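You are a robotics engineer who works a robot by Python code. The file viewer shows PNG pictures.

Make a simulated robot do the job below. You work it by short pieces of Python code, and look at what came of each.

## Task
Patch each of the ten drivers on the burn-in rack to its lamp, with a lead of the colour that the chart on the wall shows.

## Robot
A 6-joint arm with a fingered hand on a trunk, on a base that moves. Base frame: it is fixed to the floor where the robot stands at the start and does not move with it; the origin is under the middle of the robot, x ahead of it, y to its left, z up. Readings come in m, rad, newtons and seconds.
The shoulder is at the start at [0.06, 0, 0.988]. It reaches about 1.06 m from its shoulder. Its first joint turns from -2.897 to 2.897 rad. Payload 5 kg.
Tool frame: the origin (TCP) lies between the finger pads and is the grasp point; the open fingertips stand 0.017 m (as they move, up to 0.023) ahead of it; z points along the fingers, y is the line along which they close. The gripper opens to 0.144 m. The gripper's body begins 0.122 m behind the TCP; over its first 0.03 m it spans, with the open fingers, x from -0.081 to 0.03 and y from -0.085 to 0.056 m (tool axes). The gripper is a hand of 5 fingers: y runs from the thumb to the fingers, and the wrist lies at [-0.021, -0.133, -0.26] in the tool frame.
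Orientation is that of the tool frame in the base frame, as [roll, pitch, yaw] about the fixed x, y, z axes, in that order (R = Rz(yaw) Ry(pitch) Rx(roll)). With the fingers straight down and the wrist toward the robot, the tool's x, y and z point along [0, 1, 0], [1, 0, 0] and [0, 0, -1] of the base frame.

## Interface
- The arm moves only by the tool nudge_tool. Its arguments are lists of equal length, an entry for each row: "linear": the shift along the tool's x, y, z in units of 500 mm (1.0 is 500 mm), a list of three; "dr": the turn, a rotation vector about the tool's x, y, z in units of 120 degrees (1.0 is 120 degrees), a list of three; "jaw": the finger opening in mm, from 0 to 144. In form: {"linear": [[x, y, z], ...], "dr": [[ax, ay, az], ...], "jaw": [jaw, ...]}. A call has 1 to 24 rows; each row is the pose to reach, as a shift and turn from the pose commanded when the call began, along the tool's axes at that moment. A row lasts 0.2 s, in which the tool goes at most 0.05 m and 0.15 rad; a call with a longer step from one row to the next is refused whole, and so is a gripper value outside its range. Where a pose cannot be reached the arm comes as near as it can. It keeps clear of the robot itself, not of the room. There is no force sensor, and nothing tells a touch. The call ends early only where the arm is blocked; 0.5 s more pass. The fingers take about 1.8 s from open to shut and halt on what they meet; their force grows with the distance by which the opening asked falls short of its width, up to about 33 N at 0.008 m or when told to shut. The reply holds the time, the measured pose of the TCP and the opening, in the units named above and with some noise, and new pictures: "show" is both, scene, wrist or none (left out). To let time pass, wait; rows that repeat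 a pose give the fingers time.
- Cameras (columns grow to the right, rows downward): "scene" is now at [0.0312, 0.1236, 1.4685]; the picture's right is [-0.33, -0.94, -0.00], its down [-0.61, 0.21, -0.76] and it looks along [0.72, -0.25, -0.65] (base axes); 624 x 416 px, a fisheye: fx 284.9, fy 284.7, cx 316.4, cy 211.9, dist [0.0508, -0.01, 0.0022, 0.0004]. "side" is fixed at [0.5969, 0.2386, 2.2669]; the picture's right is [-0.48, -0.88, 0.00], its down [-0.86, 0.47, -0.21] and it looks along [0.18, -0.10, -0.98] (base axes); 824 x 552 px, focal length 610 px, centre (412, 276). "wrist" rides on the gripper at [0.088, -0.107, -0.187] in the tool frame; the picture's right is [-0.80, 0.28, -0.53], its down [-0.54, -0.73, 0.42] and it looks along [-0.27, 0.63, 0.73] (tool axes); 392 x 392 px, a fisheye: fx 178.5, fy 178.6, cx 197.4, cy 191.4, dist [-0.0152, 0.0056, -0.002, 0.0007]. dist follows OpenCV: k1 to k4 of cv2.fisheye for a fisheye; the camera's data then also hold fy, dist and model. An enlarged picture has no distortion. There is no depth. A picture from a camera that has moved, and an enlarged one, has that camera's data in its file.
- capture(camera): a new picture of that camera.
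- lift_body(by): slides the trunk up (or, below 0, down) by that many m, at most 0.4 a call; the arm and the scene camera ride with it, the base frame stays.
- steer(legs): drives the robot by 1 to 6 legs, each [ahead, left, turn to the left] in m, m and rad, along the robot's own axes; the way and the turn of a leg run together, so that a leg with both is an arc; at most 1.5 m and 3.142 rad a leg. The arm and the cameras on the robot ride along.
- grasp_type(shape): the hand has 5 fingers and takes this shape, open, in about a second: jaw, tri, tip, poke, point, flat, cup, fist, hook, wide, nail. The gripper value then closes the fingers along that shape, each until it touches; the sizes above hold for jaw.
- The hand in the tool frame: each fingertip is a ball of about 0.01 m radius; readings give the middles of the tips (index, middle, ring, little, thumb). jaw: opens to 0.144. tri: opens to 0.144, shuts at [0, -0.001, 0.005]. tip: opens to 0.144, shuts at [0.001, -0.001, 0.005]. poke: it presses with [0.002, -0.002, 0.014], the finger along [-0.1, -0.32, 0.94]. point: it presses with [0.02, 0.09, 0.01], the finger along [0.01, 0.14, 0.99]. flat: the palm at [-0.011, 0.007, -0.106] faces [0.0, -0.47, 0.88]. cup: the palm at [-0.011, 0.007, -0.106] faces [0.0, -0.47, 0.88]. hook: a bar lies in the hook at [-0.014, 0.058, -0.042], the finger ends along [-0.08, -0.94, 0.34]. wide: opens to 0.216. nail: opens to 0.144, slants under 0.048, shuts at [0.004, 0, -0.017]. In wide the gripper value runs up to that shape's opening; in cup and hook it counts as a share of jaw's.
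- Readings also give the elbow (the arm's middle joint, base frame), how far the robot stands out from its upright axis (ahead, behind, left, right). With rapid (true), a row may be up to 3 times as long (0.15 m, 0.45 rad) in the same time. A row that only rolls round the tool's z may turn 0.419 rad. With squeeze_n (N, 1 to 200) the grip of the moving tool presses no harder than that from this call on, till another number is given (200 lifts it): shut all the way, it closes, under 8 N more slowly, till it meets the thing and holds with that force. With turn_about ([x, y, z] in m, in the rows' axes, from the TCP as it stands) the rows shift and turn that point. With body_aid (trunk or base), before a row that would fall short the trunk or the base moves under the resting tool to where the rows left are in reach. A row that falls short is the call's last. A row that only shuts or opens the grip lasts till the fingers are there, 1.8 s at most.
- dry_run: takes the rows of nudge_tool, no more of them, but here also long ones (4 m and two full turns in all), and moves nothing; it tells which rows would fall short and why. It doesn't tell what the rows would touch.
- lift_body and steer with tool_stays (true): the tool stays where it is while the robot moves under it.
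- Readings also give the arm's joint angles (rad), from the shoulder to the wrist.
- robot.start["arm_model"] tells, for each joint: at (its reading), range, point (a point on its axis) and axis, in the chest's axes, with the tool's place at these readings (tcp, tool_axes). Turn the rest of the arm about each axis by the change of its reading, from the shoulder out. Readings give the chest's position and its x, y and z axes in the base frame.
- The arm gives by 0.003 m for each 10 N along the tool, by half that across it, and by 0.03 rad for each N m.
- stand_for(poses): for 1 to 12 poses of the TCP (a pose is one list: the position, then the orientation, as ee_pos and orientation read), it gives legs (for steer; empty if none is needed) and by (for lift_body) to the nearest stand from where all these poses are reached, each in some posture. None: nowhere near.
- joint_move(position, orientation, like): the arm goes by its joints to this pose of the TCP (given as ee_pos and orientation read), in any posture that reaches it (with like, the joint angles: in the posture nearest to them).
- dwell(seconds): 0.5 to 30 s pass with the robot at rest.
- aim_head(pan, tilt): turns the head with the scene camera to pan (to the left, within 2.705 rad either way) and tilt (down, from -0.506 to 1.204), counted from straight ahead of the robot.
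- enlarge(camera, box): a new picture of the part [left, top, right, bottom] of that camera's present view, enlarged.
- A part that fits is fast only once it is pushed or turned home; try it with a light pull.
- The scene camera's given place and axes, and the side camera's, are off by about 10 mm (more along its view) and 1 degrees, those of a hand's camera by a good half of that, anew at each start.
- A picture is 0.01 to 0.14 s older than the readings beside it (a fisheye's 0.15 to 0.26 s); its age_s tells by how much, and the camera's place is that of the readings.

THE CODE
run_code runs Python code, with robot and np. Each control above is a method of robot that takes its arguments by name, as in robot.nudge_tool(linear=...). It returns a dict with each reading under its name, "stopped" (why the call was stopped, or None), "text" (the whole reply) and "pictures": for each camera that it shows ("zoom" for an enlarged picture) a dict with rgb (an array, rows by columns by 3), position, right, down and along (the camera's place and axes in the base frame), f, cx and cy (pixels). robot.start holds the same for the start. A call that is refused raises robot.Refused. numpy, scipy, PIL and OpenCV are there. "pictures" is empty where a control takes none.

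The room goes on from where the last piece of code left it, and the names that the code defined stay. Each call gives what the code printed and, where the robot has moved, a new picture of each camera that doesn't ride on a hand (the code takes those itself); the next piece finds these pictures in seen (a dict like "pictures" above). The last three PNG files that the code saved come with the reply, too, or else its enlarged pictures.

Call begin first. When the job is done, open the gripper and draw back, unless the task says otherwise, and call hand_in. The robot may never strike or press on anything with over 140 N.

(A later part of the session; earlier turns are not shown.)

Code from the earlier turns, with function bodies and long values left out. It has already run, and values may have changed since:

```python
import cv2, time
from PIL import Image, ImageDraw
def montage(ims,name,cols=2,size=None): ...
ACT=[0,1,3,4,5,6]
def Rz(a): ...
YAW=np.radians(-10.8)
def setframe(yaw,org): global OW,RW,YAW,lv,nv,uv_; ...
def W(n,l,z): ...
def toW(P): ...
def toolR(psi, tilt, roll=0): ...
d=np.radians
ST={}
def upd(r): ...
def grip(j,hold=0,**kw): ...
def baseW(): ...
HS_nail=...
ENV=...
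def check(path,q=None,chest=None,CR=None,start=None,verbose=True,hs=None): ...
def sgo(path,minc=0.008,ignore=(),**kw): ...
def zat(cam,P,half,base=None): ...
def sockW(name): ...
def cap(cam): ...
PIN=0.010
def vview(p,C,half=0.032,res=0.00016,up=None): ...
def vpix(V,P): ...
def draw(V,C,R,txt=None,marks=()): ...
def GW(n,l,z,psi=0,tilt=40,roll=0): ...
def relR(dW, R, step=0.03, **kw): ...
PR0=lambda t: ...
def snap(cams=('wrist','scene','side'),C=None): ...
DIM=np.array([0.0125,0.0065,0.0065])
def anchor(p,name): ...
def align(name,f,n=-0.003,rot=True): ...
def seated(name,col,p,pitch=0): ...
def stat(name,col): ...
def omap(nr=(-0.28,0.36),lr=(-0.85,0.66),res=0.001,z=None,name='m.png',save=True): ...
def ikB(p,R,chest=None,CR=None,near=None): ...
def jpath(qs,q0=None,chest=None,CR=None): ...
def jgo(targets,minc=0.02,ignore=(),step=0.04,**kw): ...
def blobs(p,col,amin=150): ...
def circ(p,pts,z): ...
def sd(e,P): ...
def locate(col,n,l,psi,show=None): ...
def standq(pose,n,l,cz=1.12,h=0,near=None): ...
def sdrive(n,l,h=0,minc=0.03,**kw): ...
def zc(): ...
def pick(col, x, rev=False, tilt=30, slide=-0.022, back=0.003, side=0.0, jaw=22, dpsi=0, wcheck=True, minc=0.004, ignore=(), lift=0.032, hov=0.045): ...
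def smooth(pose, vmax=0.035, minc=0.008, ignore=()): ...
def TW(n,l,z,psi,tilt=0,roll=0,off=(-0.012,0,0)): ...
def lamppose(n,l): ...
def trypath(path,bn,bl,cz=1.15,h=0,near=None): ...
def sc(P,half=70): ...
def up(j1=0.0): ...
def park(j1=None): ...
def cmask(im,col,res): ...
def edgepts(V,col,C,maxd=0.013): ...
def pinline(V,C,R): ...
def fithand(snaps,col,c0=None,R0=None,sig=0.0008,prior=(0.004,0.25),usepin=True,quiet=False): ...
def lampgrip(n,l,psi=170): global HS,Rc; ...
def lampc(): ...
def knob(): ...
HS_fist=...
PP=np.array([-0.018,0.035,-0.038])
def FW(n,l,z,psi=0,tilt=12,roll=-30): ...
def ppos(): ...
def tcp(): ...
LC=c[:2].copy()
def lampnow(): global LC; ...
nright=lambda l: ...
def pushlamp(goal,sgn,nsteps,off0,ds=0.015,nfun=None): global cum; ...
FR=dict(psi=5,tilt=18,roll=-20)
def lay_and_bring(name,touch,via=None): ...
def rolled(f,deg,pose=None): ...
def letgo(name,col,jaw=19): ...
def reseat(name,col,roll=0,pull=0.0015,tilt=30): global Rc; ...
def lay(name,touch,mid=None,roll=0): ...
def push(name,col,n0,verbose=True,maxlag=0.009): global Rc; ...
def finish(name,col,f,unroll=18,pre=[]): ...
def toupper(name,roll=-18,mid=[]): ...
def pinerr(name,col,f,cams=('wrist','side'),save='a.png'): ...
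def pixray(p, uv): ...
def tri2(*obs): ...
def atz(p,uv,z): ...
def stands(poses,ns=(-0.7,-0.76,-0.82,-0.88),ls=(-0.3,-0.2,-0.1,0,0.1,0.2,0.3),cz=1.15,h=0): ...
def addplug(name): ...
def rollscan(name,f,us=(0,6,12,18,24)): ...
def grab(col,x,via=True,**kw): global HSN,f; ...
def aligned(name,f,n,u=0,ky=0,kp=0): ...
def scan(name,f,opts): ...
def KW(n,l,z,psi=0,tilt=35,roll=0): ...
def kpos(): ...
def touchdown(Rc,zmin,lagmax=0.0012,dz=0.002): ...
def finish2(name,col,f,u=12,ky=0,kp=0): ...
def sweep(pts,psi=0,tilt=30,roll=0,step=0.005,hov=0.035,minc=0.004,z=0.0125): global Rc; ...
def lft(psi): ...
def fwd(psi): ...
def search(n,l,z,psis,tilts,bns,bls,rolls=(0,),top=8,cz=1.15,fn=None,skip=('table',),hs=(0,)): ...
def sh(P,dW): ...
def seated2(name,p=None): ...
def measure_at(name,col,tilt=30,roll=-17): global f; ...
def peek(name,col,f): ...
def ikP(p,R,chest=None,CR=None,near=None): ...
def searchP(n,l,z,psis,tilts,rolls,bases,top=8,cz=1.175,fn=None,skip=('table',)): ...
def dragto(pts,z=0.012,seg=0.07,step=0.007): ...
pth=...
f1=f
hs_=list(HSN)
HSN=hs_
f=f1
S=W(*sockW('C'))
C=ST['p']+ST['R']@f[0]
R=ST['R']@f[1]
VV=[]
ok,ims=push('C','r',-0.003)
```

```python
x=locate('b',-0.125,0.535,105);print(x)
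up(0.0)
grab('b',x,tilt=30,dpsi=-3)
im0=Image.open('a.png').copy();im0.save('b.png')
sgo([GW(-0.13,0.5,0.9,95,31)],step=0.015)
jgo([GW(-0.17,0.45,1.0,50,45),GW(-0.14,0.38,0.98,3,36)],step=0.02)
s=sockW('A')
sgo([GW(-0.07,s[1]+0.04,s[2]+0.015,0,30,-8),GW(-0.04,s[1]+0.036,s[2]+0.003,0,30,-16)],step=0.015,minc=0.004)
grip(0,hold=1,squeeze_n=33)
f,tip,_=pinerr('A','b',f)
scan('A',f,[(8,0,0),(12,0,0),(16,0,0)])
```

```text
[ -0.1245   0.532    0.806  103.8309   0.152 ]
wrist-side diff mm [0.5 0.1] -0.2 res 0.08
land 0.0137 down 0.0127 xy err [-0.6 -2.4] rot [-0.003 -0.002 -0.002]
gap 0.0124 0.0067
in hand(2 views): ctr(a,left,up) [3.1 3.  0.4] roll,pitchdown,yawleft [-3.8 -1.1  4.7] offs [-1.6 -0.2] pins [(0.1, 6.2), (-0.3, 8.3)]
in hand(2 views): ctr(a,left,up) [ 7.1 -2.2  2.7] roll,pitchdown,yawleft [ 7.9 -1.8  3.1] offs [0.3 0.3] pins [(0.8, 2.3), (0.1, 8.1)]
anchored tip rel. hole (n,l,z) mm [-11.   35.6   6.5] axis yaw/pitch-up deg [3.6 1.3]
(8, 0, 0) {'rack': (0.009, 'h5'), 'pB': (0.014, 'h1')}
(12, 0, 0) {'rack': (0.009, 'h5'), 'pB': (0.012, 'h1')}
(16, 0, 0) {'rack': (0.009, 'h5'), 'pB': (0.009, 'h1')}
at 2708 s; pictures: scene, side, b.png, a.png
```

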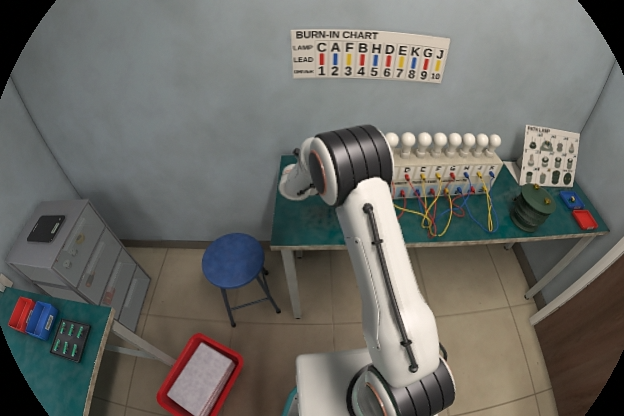

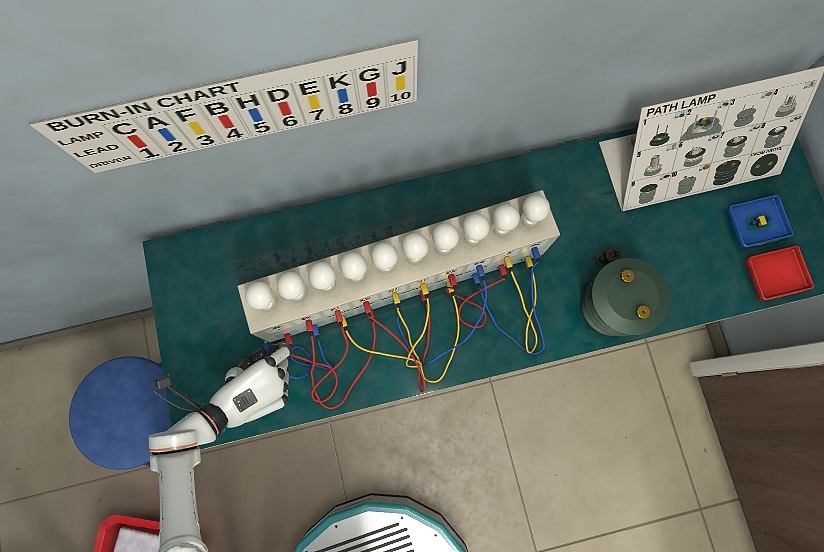

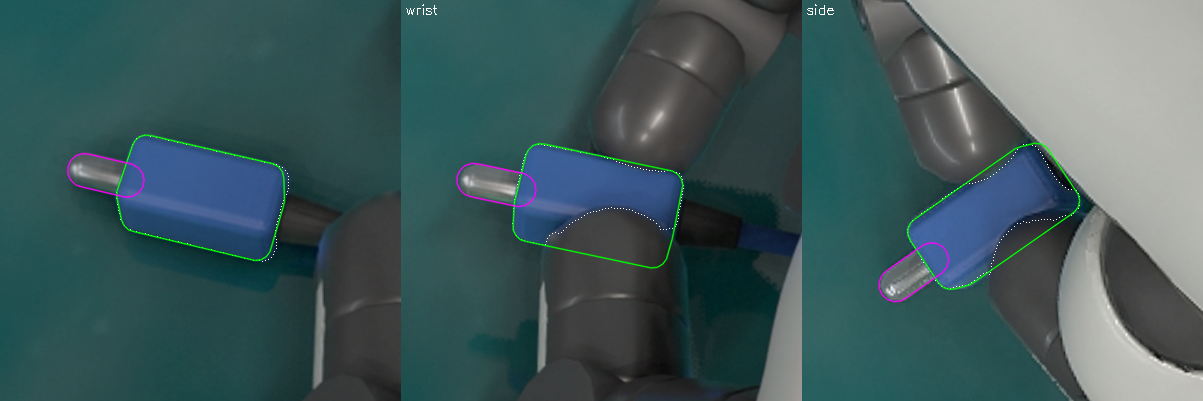

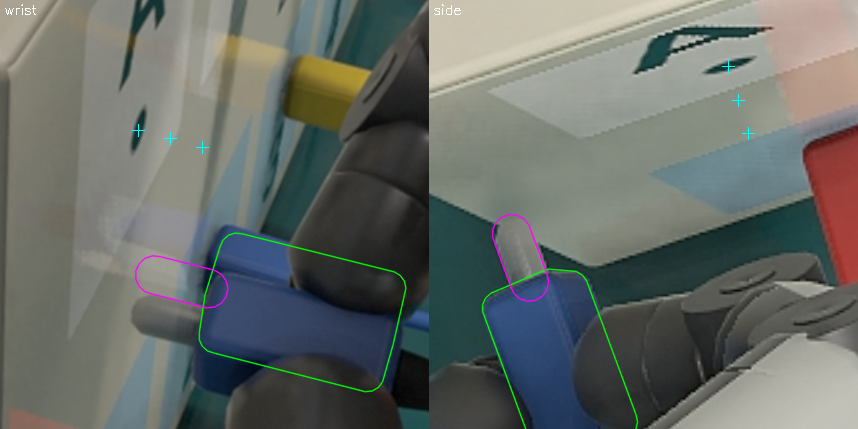

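```python
HSN=HSN[:2];f=fithand(HSN,'b')
sgo([GW(-0.04,s[1]-0.002,s[2]+0.003,0,30,-26)],step=0.01,minc=0.004)
f,tip,_=pinerr('A','b',f)
```

```text
in hand(2 views): ctr(a,left,up) [3.1 3.  0.4] roll,pitchdown,yawleft [-3.8 -1.1  4.7] offs [-1.6 -0.2] pins [(0.1, 6.2), (-0.3, 8.3)]
in hand(2 views): ctr(a,left,up) [ 6.   1.1 -4. ] roll,pitchdown,yawleft [-2.4 -0.8  4.4] offs [-0.  -0.1] pins [(0.5, 4.0), (0.1, 2.7)]
anchored tip rel. hole (n,l,z) mm [-9.7 -2.1 -0.7] axis yaw/pitch-up deg [ 4.3 -1.5]
at 2709 s; pictures: scene, side, a.png
```

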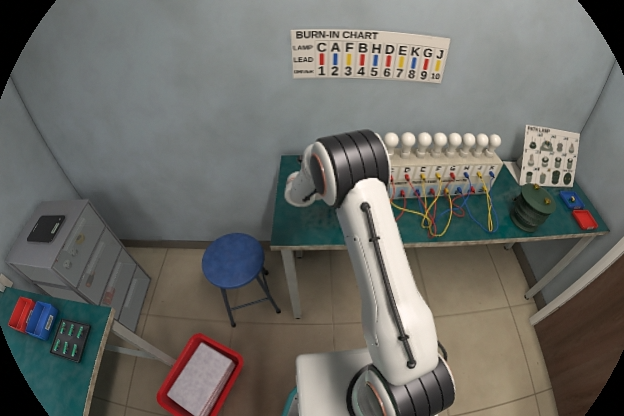

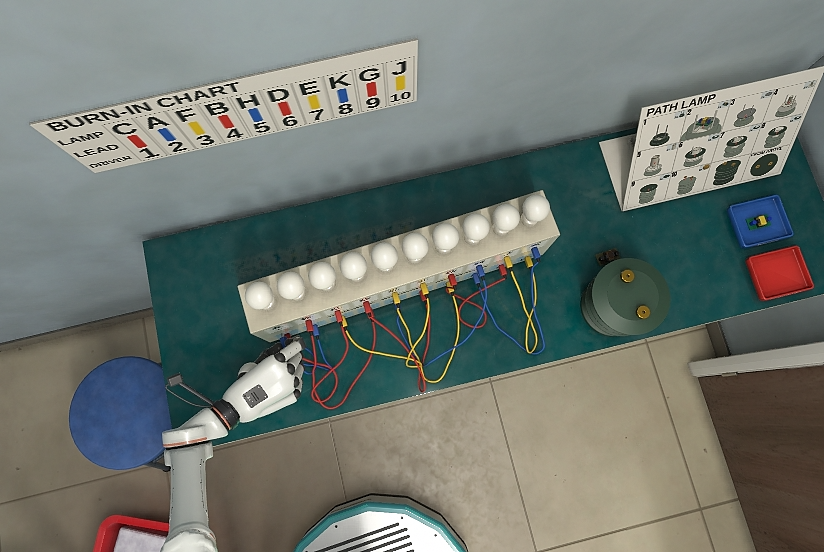

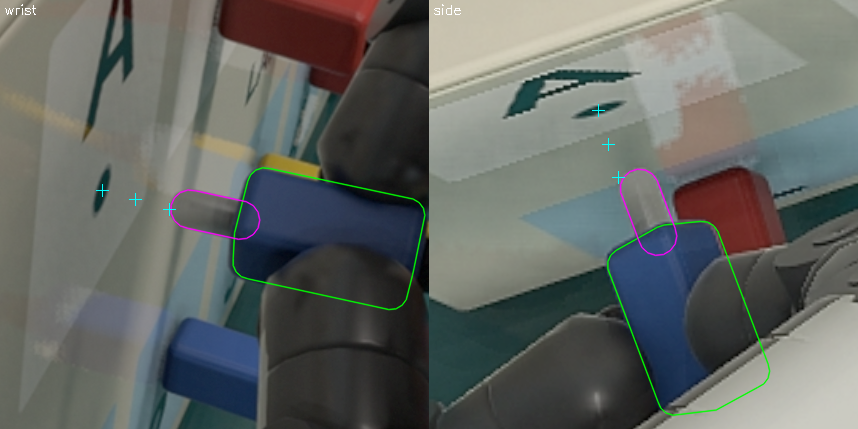

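```python
ok=finish2('A','b',f,20,0,0);print(ok)
if ok:
    sgo([GW(-0.13,0.31,1.08,0,40)]);park(1.1)
    o=omap((-0.32,0.12),(-0.72,0.5),0.0008)
    ims=[]
    for nm in 'ABCDEFGHJK':
        x,V,ps=seated2(nm);print(nm,x);ims.append(draw(V,*ps))
    montage(ims,'a.png',cols=5,size=280)
```

```text
A cmd/lag/depth/yaw: 4.0/-0.3/4.7/-2 6.5/2.1/4.4/1 9.0/3.1/5.0/-1 11.5/3.2/8.0/-1 14.0/3.2/9.5/0 15.8/4.3/10.1/-2 17.6/5.8/10.0/-0 19.4/6.1/9.9/1 12.3/-0.4/9.9/0 
A after release [ 9.7  2.   2.9 -0. ]
True
A [ 9.6  1.9  2.9 -0.1]
B [ 9.6 -2.7  2.   0.4]
C [9.7 0.3 3.6 0. ]
D [ 9.4 -0.4 -2.7  0.2]
E [ 9.8 -1.1 -1.4 -0. ]
F [ 9.8 -1.3 -5.5 -0. ]
G [ 9.6 -1.3  7.5  0.2]
H [ 9.6 -0.3 -6.2  0. ]
J [  9.6  -0.8 -11.5   0. ]
K [ 9.7 -0.2 -3.3  0.1]
at 2731 s; pictures: scene, side, b.png, m.png, a.png
```

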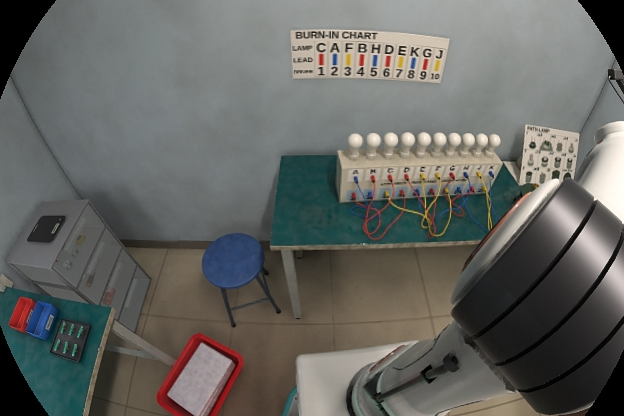

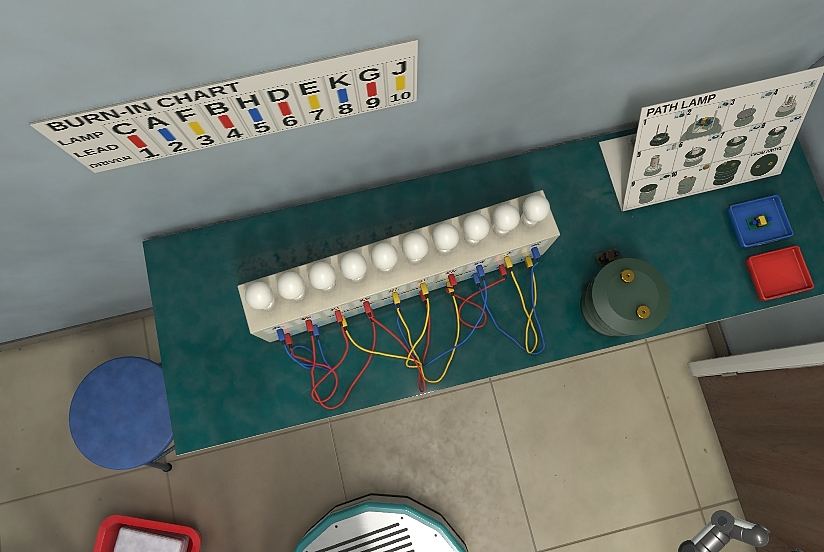

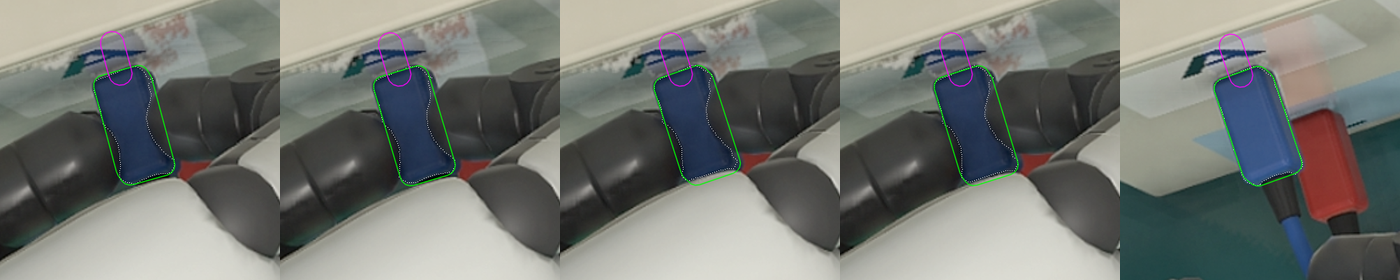

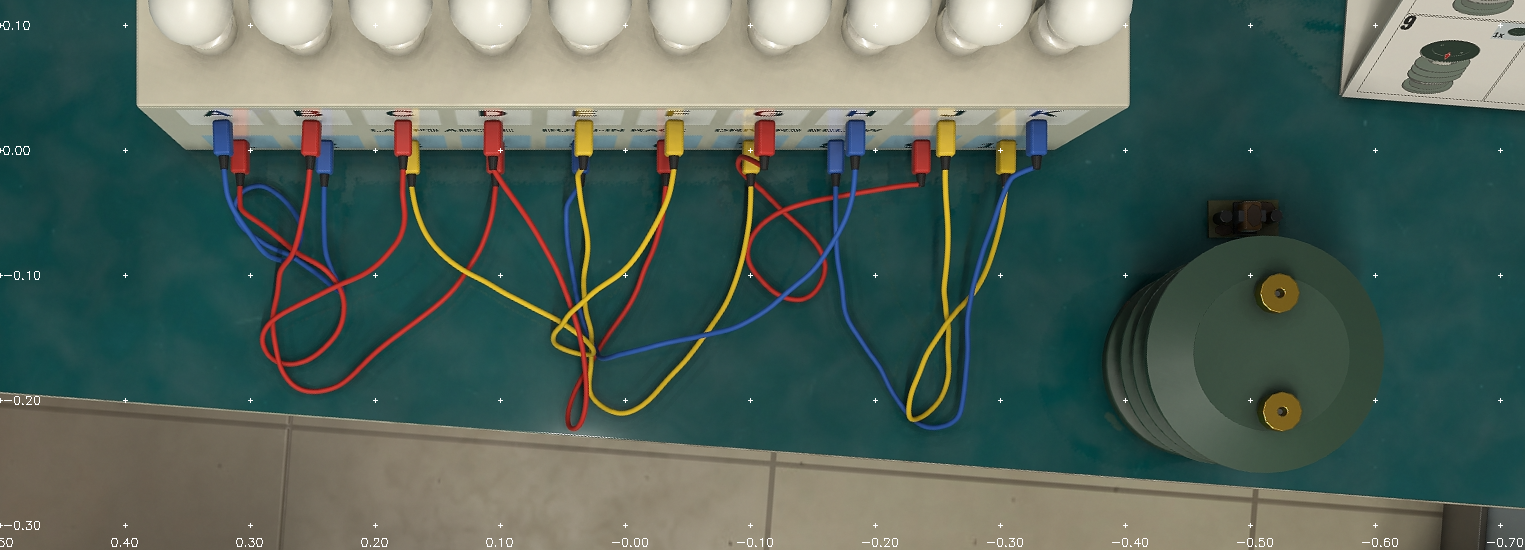

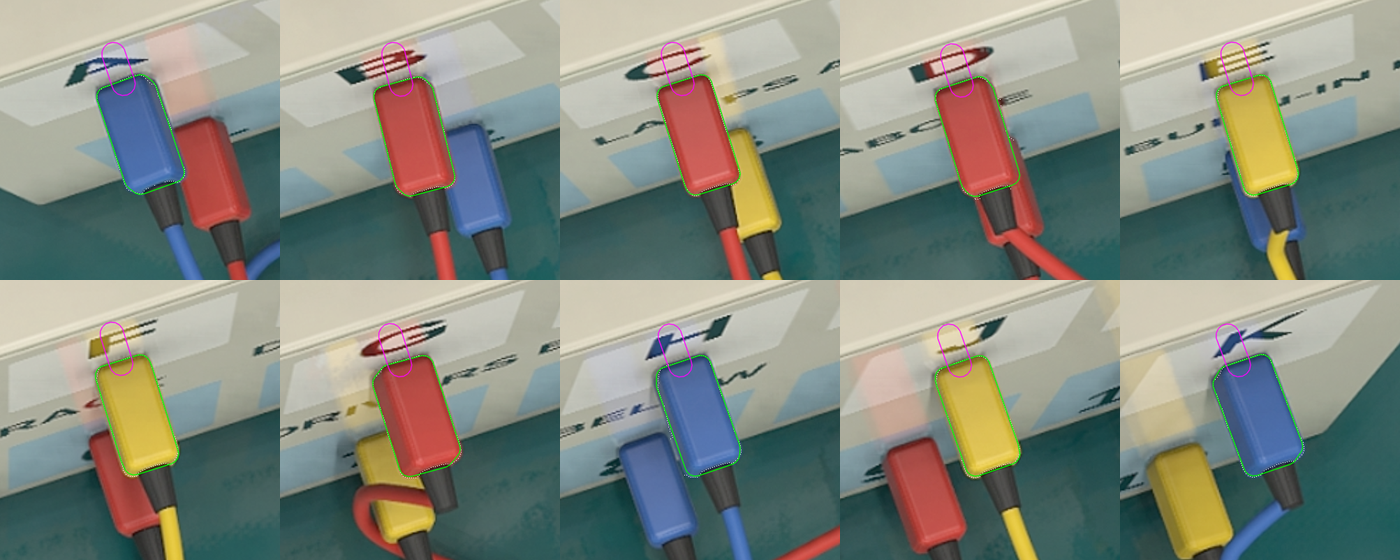

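```python
print(PP,FR,LC);print(np.round(HS_fist,3))
print(lampnow())
```

```text
[-0.018  0.035 -0.038] {'psi': 5, 'tilt': 18, 'roll': -20} [-0.1709 -0.4552]
[[ 0.028  0.027 -0.027  0.011]
 [ 0.027  0.    -0.025  0.013]
 [ 0.022 -0.03  -0.06   0.017]
 [ 0.015 -0.035 -0.1    0.022]
 [ 0.009  0.035 -0.04   0.012]
 [-0.014  0.035 -0.037  0.012]
 [-0.038  0.03  -0.045  0.012]
 [-0.062  0.02  -0.06   0.012]
 [ 0.01   0.043 -0.105  0.014]
 [-0.015  0.043 -0.105  0.014]
 [-0.04   0.035 -0.108  0.014]
 [-0.066  0.025 -0.112  0.014]
 [ 0.005  0.02  -0.135  0.028]
 [-0.025  0.02  -0.135  0.03 ]
 [-0.055  0.01  -0.135  0.028]
 [ 0.    -0.03  -0.17   0.034]
 [-0.045 -0.03  -0.17   0.037]
 [-0.02  -0.075 -0.2    0.045]
 [-0.021 -0.11  -0.235  0.045]
 [ 0.093 -0.118 -0.2    0.028]
 [ 0.05  -0.12  -0.22   0.015]]
(array([-0.1711, -0.4552]), np.float64(1.2), np.float64(0.0838))
at 2731 s; pictures: 3209_zoom.png
```

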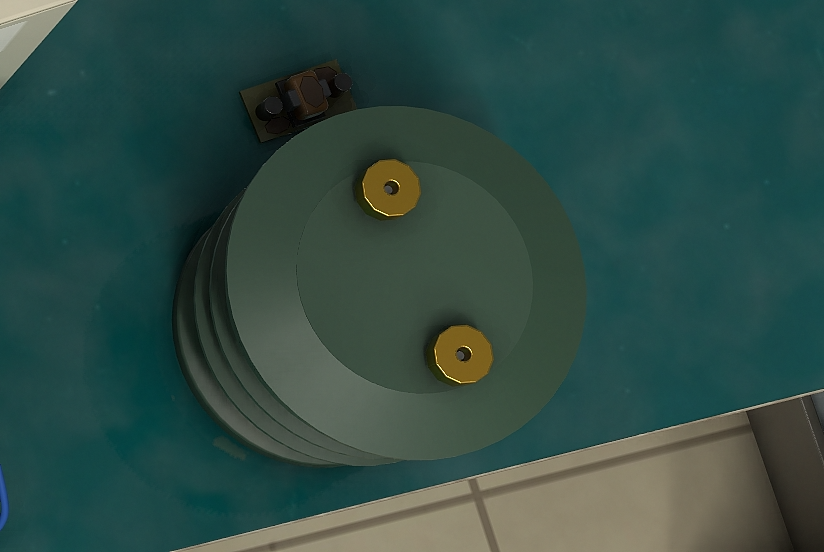

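```python
HS=HS_fist
lamp0=ENV.pop('lamp')
def lampclear(P):
    # clearance of the hand from the lamp, apart from the knuckles
    C=toW(P[0]+HS_fist[:,:3]@P[1].T);return C
res=[]
for psi in (165,180,195):
  for t in (0,14):
    for bn,bl in ((-0.7,-0.6),(-0.7,-0.45),(-0.7,-0.3),(-0.8,-0.45),(-0.8,-0.3),(-0.8,-0.15),(-0.7,-0.1)):
      for fam in (ikB,ikP):
        ch=W(bn,bl,1.15);CR=Rz(YAW);pth=[FW(-0.171,-0.6,1.0,psi,t,-20),FW(-0.171,-0.56,0.86,psi,t,-20),FW(-0.158,-0.2,0.86,psi,t,-20),FW(-0.2,-0.26,0.9,psi,t,-20)]
        q=fam(*pth[0],ch,CR,near=np.array([0.3,0.6,0,1.8,-1.5,-1,2.0]) if fam is ikB else None)
        if q is None: continue
        c=check(pth[1:],q=q,chest=ch,CR=CR,verbose=False)
        if c['ok'] and c['jump']<0.4:
            w={k:v for k,v in c['worst'].items() if v[0]<0.04};res.append((round(c['margin'],2),psi,t,bn,bl,fam.__name__,c['jump'],q[ACT].round(2).tolist(),w))
res.sort(key=lambda r:-r[0])
for r in res[:16]: print(r)
ENV['lamp']=lamp0;HS=HS_nail
```

```text
(0.76, 165, 14, -0.8, -0.45, 'ikB', 0.07, [0.6, 0.96, 1.15, -1.61, -2.1, 1.8], {'table': (0.034, 'h1')})
(0.75, 180, 0, -0.8, -0.45, 'ikB', 0.07, [0.59, 0.97, 1.12, -1.64, -2.12, 1.54], {'table': (0.023, 'h1')})
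(0.72, 195, 0, -0.7, -0.6, 'ikB', 0.09, [0.4, 0.68, 1.64, -1.8, -1.92, 1.24], {'table': (0.023, 'h1'), 'pK': (0.037, 'h16')})
(0.71, 195, 14, -0.7, -0.6, 'ikB', 0.1, [0.34, 0.78, 1.47, -1.78, -2.15, 1.57], {'table': (0.034, 'h1'), 'rack': (0.016, 'wrist'), 'pJ': (0.025, 'h14'), 'pK': (0.006, 'h16')})
(0.7, 180, 14, -0.7, -0.6, 'ikB', 0.09, [0.42, 0.68, 1.66, -1.77, -1.92, 1.5], {'table': (0.034, 'h1'), 'pK': (0.03, 'h16')})
(0.64, 165, 0, -0.8, -0.3, 'ikB', 0.12, [0.8, 1.14, 0.8, -1.52, -2.22, 1.75], {'table': (0.023, 'h1')})
(0.62, 195, 0, -0.7, -0.45, 'ikB', 0.08, [0.61, 0.86, 1.32, -1.75, -2.25, 1.38], {'table': (0.023, 'h1'), 'pK': (0.037, 'h16')})
(0.61, 165, 0, -0.8, -0.45, 'ikB', 0.06, [0.64, 0.81, 1.4, -1.68, -1.8, 1.41], {'table': (0.023, 'h1')})
(0.61, 180, 14, -0.7, -0.45, 'ikB', 0.08, [0.63, 0.86, 1.33, -1.72, -2.25, 1.65], {'table': (0.034, 'h1'), 'pK': (0.03, 'h16')})
(0.52, 180, 0, -0.7, -0.6, 'ikB', 0.08, [0.46, 0.56, 1.84, -1.76, -1.7, 1.17], {'table': (0.023, 'h1')})
(0.49, 165, 14, -0.7, -0.6, 'ikB', 0.08, [0.48, 0.57, 1.86, -1.73, -1.7, 1.43], {'table': (0.034, 'h1')})
(0.48, 180, 0, -0.7, -0.45, 'ikB', 0.07, [0.68, 0.75, 1.52, -1.77, -2.0, 1.3], {'table': (0.023, 'h1')})
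(0.47, 165, 14, -0.7, -0.45, 'ikB', 0.07, [0.7, 0.75, 1.53, -1.75, -1.99, 1.57], {'table': (0.034, 'h1')})
(0.42, 165, 0, -0.7, -0.3, 'ikB', 0.09, [0.91, 0.9, 1.23, -1.68, -2.11, 1.47], {'table': (0.023, 'h1')})
(0.41, 165, 14, -0.7, -0.3, 'ikB', 0.11, [0.86, 1.05, 0.98, -1.53, -2.45, 1.92], {'table': (0.034, 'h1')})
(0.4, 180, 0, -0.7, -0.3, 'ikB', 0.11, [0.85, 1.05, 0.97, -1.56, -2.46, 1.64], {'table': (0.023, 'h1')})
at 2731 s; pictures: none, as the robot has not moved
```

```python
up(0);sdrive(-0.82,-0.2);sdrive(-0.71,-0.54);print(baseW())
upd(robot.grasp_type(shape='fist'));HS=HS_fist;grip(0,squeeze_n=33)
FR=dict(psi=180,tilt=14,roll=-20)
P1=FW(-0.175,-0.62,1.05,**FR);q1=ikB(*P1,near=np.array([0.42,0.68,0,1.66,-1.77,-1.92,1.5]));print(q1.round(2))
qm=q1.copy();qm[1]=0.1;qm[3]=1.9
pp,w=jpath([qm,q1]);print({k:v for k,v in w.items() if v[0]<0.1})
jgo([qm,q1])
check([FW(-0.175,-0.575,0.9,**FR),FW(-0.175,-0.565,0.86,**FR)])
```

```text
[-0.7104 -0.538   0.0069]
[ 0.53  0.7   0.    1.47 -1.69 -2.2   1.7 ]
{'door': (0.096, 'fore'), 'lamp': (0.098, 'h5')}
ik True jump 0.07 lim [2.33 1.07 1.03 1.   0.67 1.3 ] j6 -1.77 {'table': (0.034, 'h1'), 'lamp': (0.011, 'h5')}
at 2752 s; pictures: scene, side
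```

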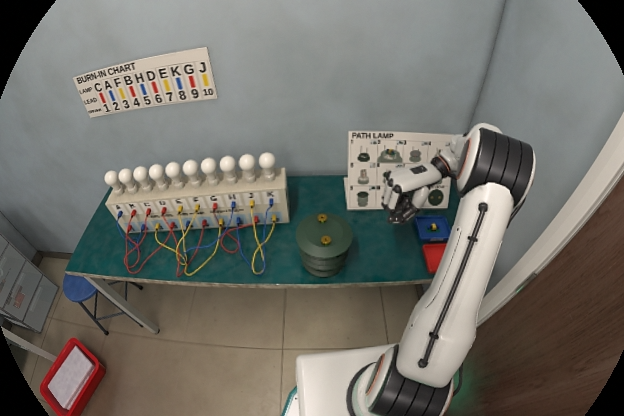

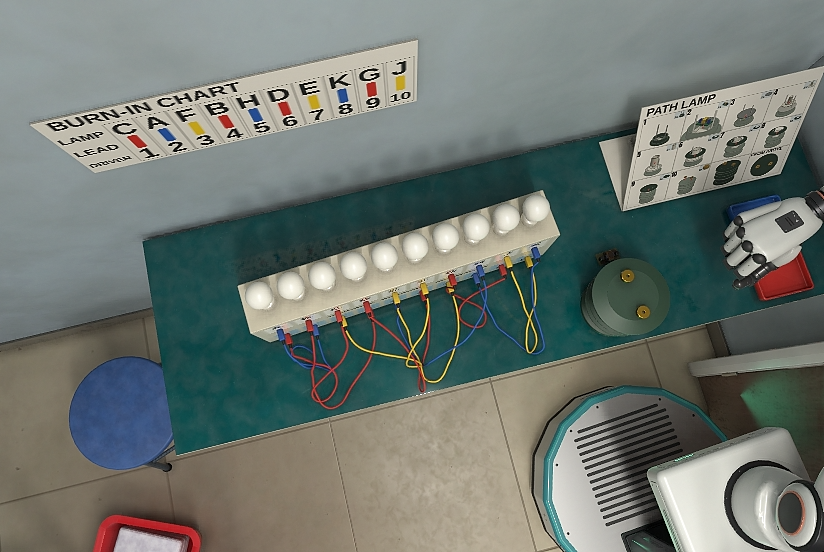

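```python
sgo([FW(-0.175,-0.575,0.9,**FR),FW(-0.175,-0.565,0.86,**FR)],step=0.015)
Rc=toolR(d(180),d(14),d(-20));t0_=tcp();cum=np.zeros(3);lampnow();off0=ppos()[0]-LC[0];print(ppos(),LC,off0)
def nfun(l): return float(np.interp(l,[-0.45,-0.2],[-0.171,-0.156]))
pushlamp(-0.125,1,7,off0,ds=0.008,nfun=nfun)
print(ppos(),LC)
Image.fromarray(sc((-0.17,-0.45,0.87),60)).save('a.png')
```

```text
[-0.1746 -0.5643  0.8592] [-0.1708 -0.4551] -0.003751367978265363
lamp [-0.1708 -0.4551] 1.3 off 0.2 lag [-0. -0.  1.] d [0. 0.] 8
lamp [-0.1708 -0.4551] 1.3 off 0.4 lag [-0.  1.  0.] d [-0.  0.] 9
lamp [-0.1708 -0.4551] 1.3 off 1.4 lag [ 0.  0. -0.] d [0. 0.] 7
lamp [-0.1708 -0.4551] 1.4 off 0.8 lag [-1. -3.  1.] d [ 0. -0.] 4
lamp [-0.1701 -0.4507] 1.9 off 1.3 lag [-0. -6.  4.] d [1. 4.] 5
lamp [-0.1686 -0.4418] 3.4 off 2.8 lag [ 2. -7.  4.] d [1. 9.] 5
lamp [-0.1685 -0.4364] 3.7 off 2.5 lag [ 2. -6.  5.] d [0. 5.] 8
[-0.1697 -0.5181  0.8653] [-0.1685 -0.4364]
at 2763 s; pictures: scene, side, a.png
```

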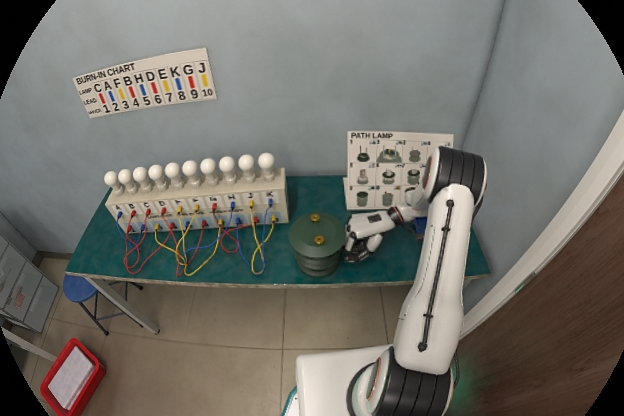

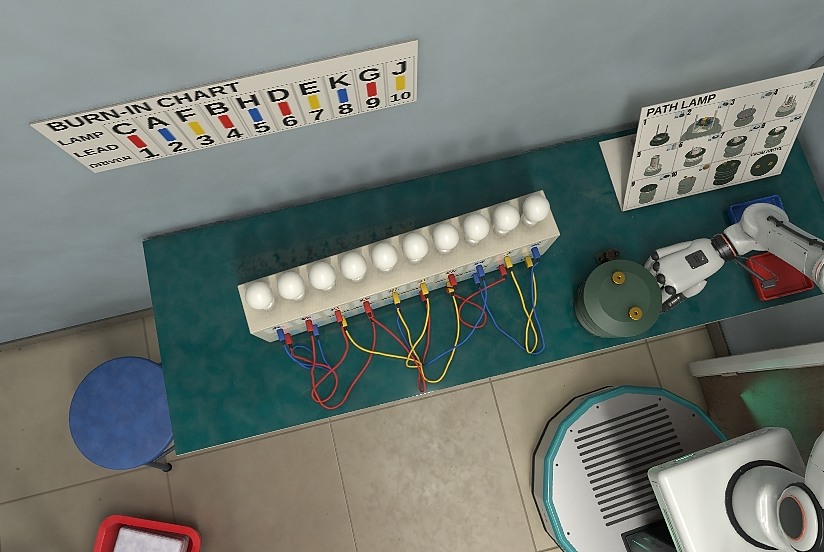

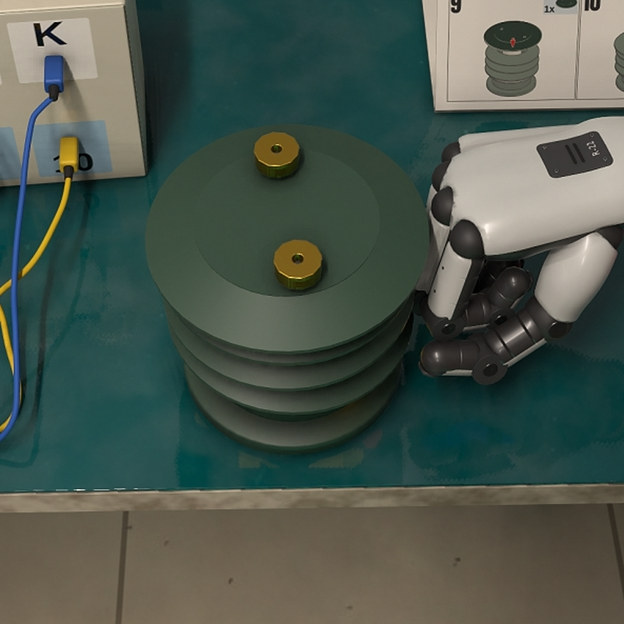

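```python
pushlamp(-0.35,1,9,off0,ds=0.012,nfun=nfun)
print(ppos(),LC)
Image.fromarray(sc((-0.15,-0.32,0.87),60)).save('a.png')
```

```text
lamp [-0.1686 -0.4217] 4.3 off 3.0 lag [ 2. -4.  2.] d [-0. 15.] 15
lamp [-0.1683 -0.4124] 4.8 off 3.4 lag [ 2. -6.  2.] d [0. 9.] 10
lamp [-0.1682 -0.3976] 5.5 off 2.3 lag [ 0. -5.  2.] d [ 0. 15.] 13
lamp [-0.1671 -0.3886] 7.0 off 4.5 lag [ 3. -6.  3.] d [1. 9.] 11
lamp [-0.1676 -0.3751] 7.1 off 4.1 lag [ 1. -6.  3.] d [-1. 14.] 11
lamp [-0.1675 -0.3632] 8.0 off 6.0 lag [ 2. -5.  2.] d [ 0. 12.] 13
lamp [-0.1672 -0.3527] 8.8 off 5.9 lag [ 1. -4.  2.] d [ 0. 10.] 13
[-0.165  -0.4315  0.8624] [-0.1672 -0.3527]
at 2774 s; pictures: scene, side, a.png
```

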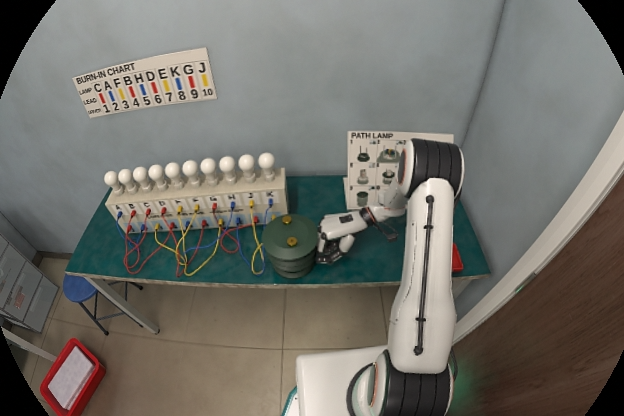

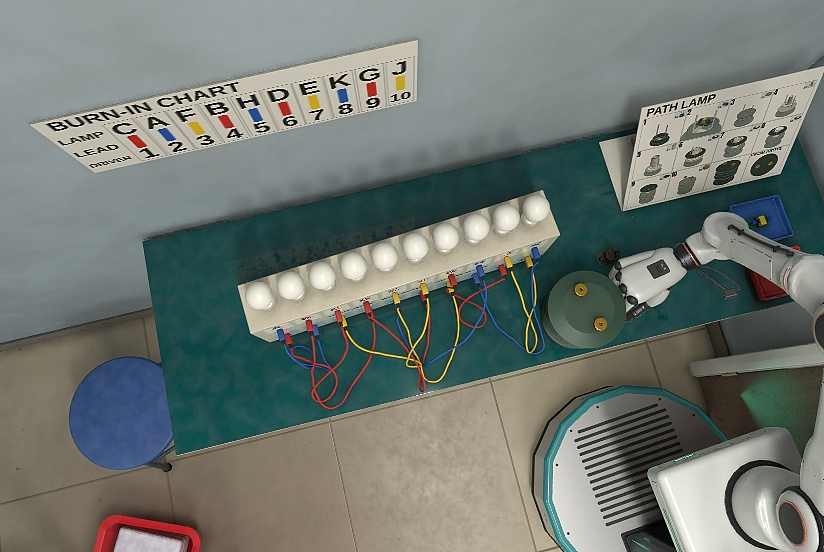

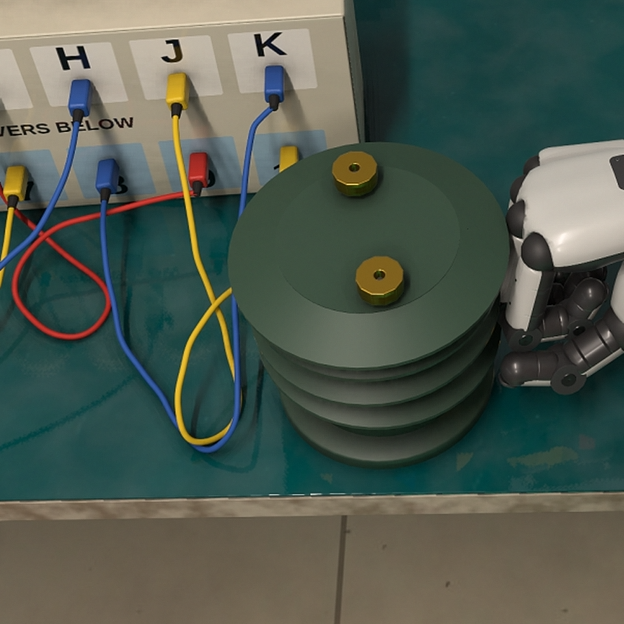

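```python
def reseatfist(offn,psi=180,back=0.012):
    global Rc,t0_,cum,off0
    relR([0,-back,0],Rc,step=0.004);lampnow()
    sgo([FW(LC[0]+offn,LC[1]-0.092,0.86,psi,14,-20)],step=0.005,ignore=('lamp',))
    Rc=toolR(d(psi),d(14),d(-20));t0_=tcp();cum=np.zeros(3);off0=ppos()[0]-LC[0];print('fist',ppos(),'lamp',lampnow(),'off0',round(off0*1000,1))
def nstraight(l): return LC[0]
ENV['lamp']=('cyl',LC[0],LC[1],0.087,0.972)
reseatfist(-0.008,psi=178,back=0.016)
pushlamp(-0.29,1,8,off0,ds=0.01,nfun=nstraight)
Image.fromarray(sc((-0.13,-0.26,0.87),60)).save('a.png')
```

```text
fist [-0.1744 -0.4419  0.8585] lamp (array([-0.1675, -0.3504]), np.float64(8.7), np.float64(0.0839)) off0 -6.9
lamp [-0.1675 -0.3504] 8.7 off 0.9 lag [ 1. -1.  0.] d [ 0. -0.] 8
lamp [-0.1675 -0.3504] 8.7 off -0.1 lag [-0. -7.  1.] d [0. 0.] 3
lamp [-0.1667 -0.3384] 8.4 off -0.3 lag [ 0. -7.  2.] d [ 1. 12.] 9
lamp [-0.1663 -0.3297] 7.6 off -0.7 lag [ 0. -8.  2.] d [0. 9.] 9
lamp [-0.1654 -0.3202] 8.0 off 0.6 lag [ 3. -7.  3.] d [ 1. 10.] 10
lamp [-0.1653 -0.3116] 7.9 off 0.5 lag [ 3. -6.  3.] d [0. 9.] 11
lamp [-0.1654 -0.3018] 7.5 off 1.4 lag [ 3. -7.  4.] d [-0. 10.] 9
lamp [-0.1649 -0.2942] 7.4 off 0.3 lag [ 3. -8.  3.] d [1. 8.] 9
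at 2788 s; pictures: scene, side, a.png
```

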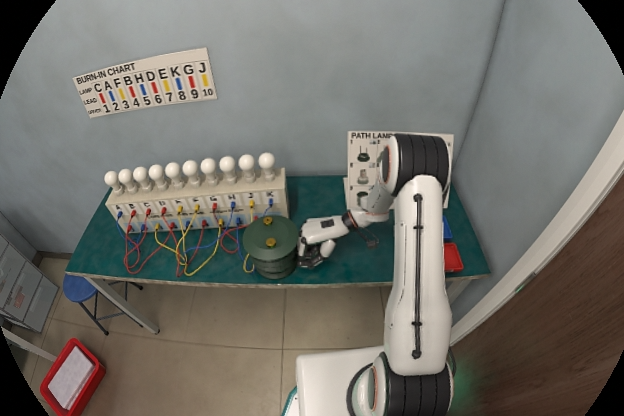

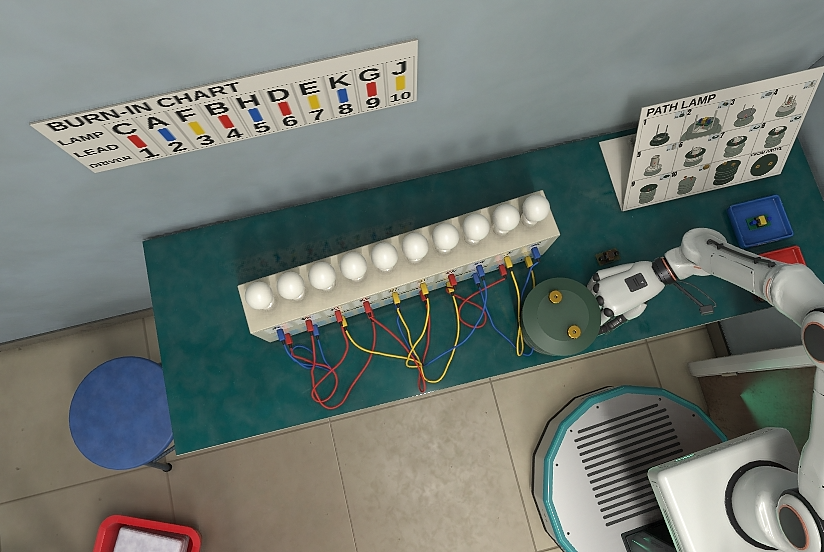

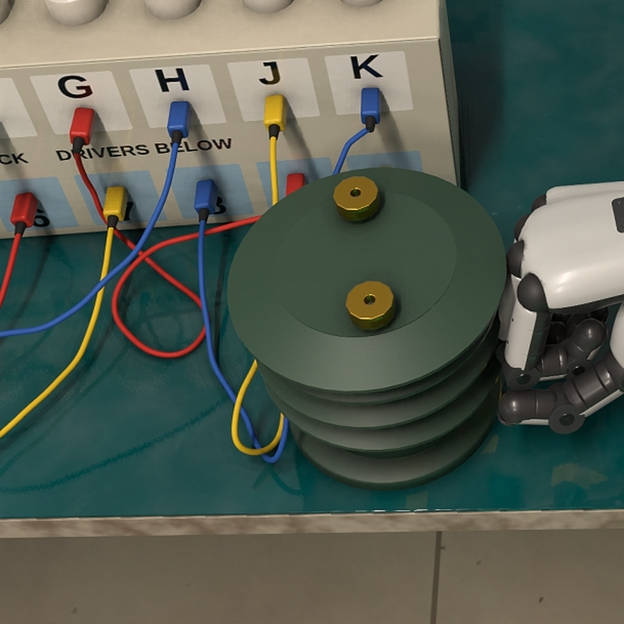

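```python
pushlamp(-0.24,1,7,off0,ds=0.01,nfun=nstraight)
Image.fromarray(sc((-0.13,-0.2,0.87),60)).save('a.png')
for nm in ('G','H','J','K',9,10): print(nm,seated2(nm)[0])
Image.fromarray(zat('side',W(-0.12,-0.2,0.85),75)['rgb']).save('b.png')
```

```text
lamp [-0.1647 -0.2837] 7.3 off -0.6 lag [ 2. -7.  3.] d [ 0. 11.] 10
lamp [-0.1642 -0.2715] 7.1 off -1.4 lag [ 2. -7.  3.] d [ 0. 12.] 10
lamp [-0.1638 -0.262 ] 7.3 off -0.3 lag [ 3. -6.  3.] d [ 0. 10.] 11
lamp [-0.1637 -0.2506] 6.7 off -2.3 lag [ 2. -5.  2.] d [ 0. 11.] 11
lamp [-0.1634 -0.2409] 6.3 off -2.4 lag [ 2. -5.  2.] d [ 0. 10.] 10
G [ 9.6 -1.4  7.5  0.2]
H [ 9.5 -0.  -6.2  0.1]
J [  9.5  -0.9 -10.8   0. ]
K [ 9.7 -0.4 -2.5  0.1]
9 [ 9.7 -0.2 -3.9  0.2]
10 [ 9.6 -1.  -0.4  0.2]
at 2795 s; pictures: scene, side, a.png, b.png
```

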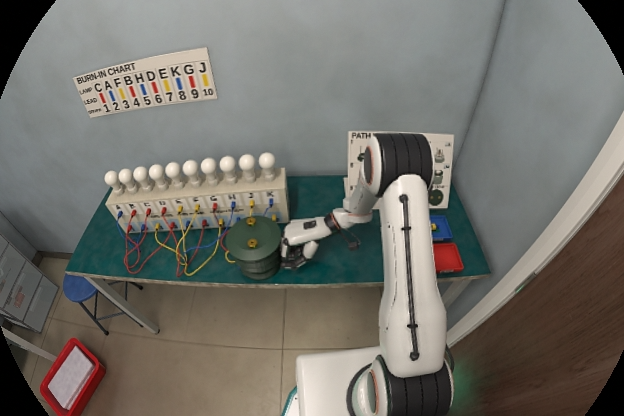

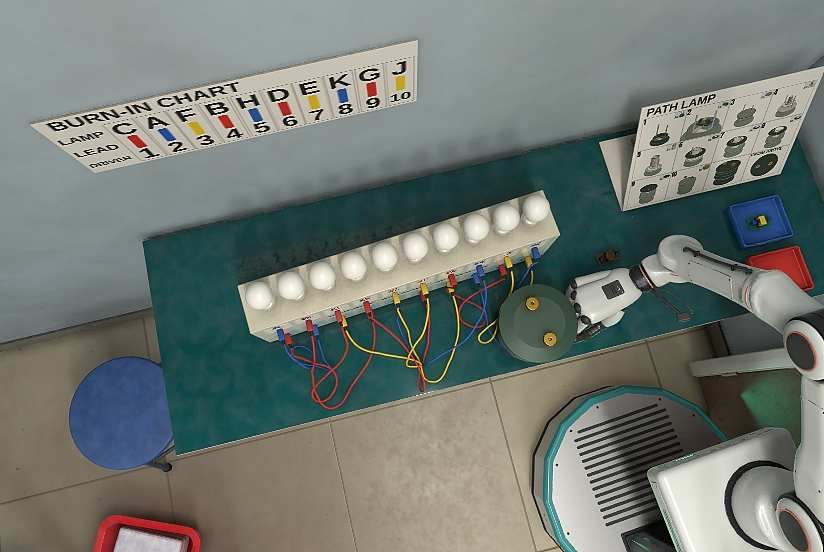

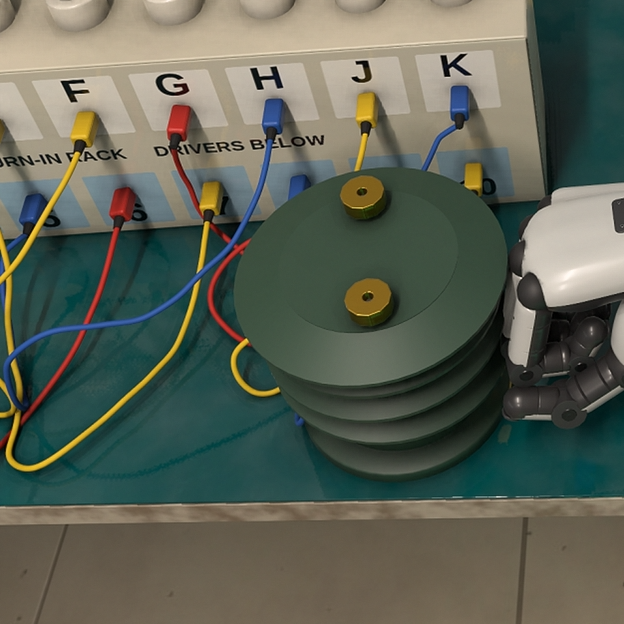

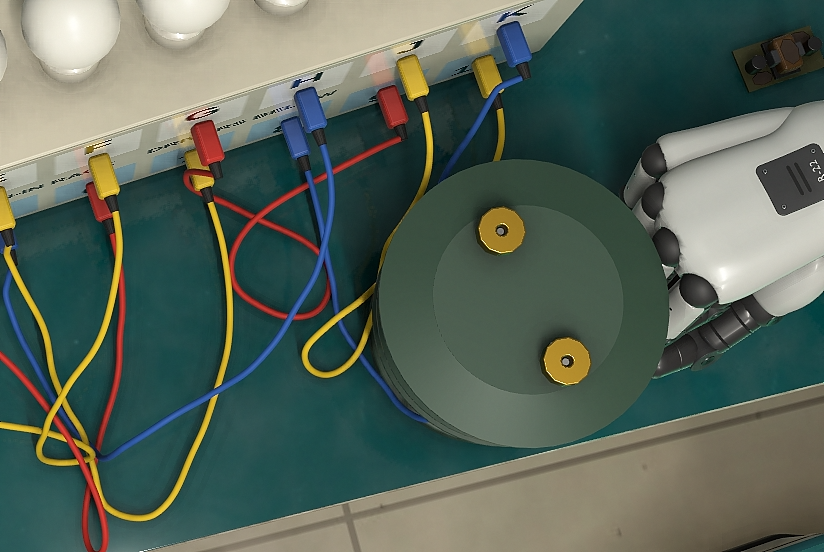

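```python
a=zat('scene',W(-0.2,-0.19,0.81),22)['rgb'];b=zat('side',W(-0.19,-0.19,0.81),32)['rgb']
g=lambda im:(255*(im/255.)**0.6).astype(np.uint8)
p=cap('wrist')
montage([cv2.resize(g(a),(600,600)),cv2.resize(g(b)[:,136:688],(600,600)),cv2.resize(g(p['rgb']),(600,600))],'a.png',cols=3,size=600)
```

```text
at 2795 s; pictures: a.png
```

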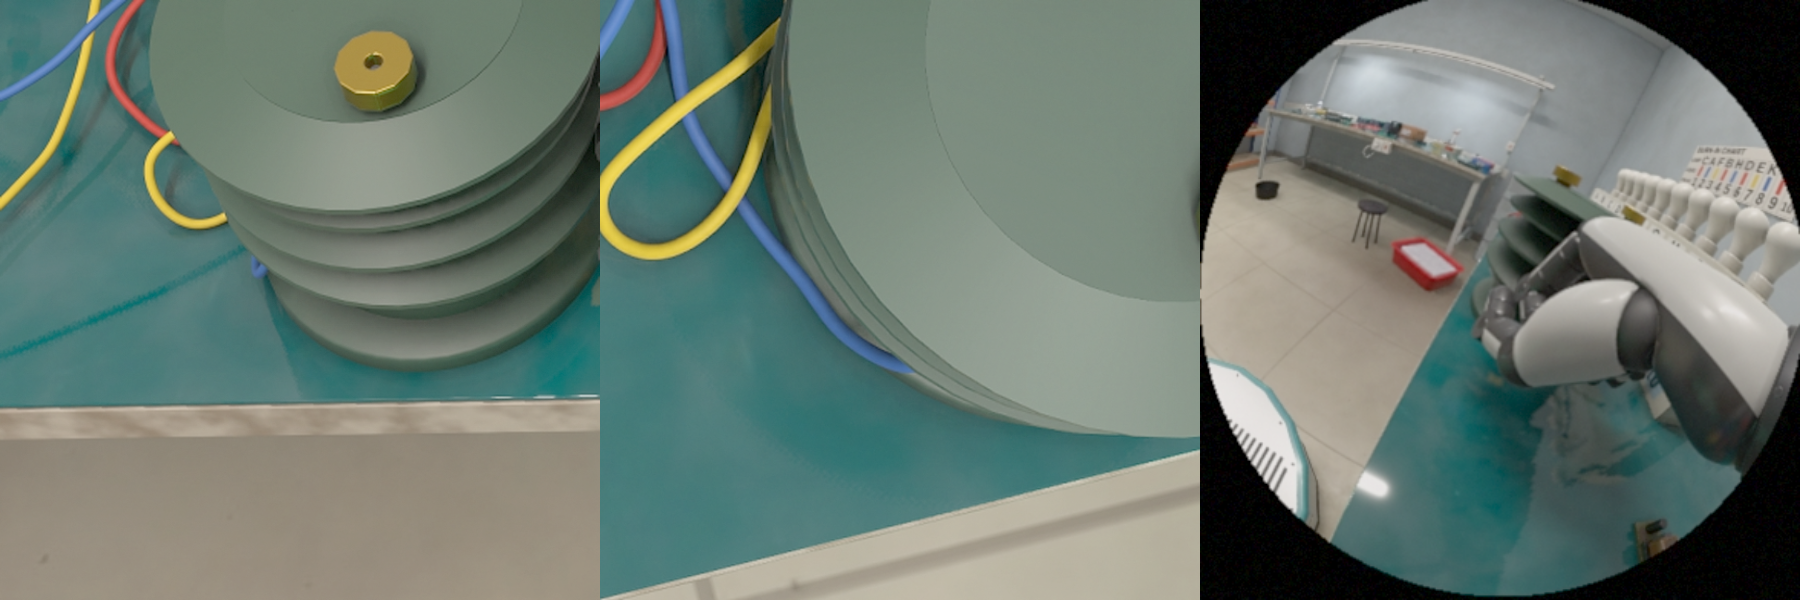

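```python
pushlamp(-0.20,1,5,off0,ds=0.01,nfun=nstraight)
for nm in ('G','H','J','K',9,10): print(nm,seated2(nm)[0])
Image.fromarray(g(zat('side',W(-0.12,-0.17,0.85),75)['rgb'])).save('b.png')
```

```text
lamp [-0.1632 -0.2314] 6.3 off -1.3 lag [ 3. -6.  3.] d [ 0. 10.] 9
lamp [-0.1627 -0.2209] 5.9 off -2.5 lag [ 2. -6.  2.] d [ 0. 11.] 10
lamp [-0.1623 -0.2119] 5.6 off -2.7 lag [ 2. -5.  2.] d [0. 9.] 10
lamp [-0.1619 -0.2033] 5.1 off -4.8 lag [ 1. -7.  2.] d [0. 9.] 9
lamp [-0.1617 -0.1974] 5.0 off -3.7 lag [ 2. -6.  2.] d [0. 6.] 4
G [ 9.6 -1.3  7.6  0.2]
H [ 9.6 -0.  -6.3  0.1]
J [  9.5  -1.1 -10.8   0. ]
K [ 9.7 -0.5 -2.8  0.1]
9 [ 9.6 -0.1 -3.7  0.2]
10 [ 9.5 -1.4 -1.2  0.1]
at 2803 s; pictures: scene, side, b.png
```

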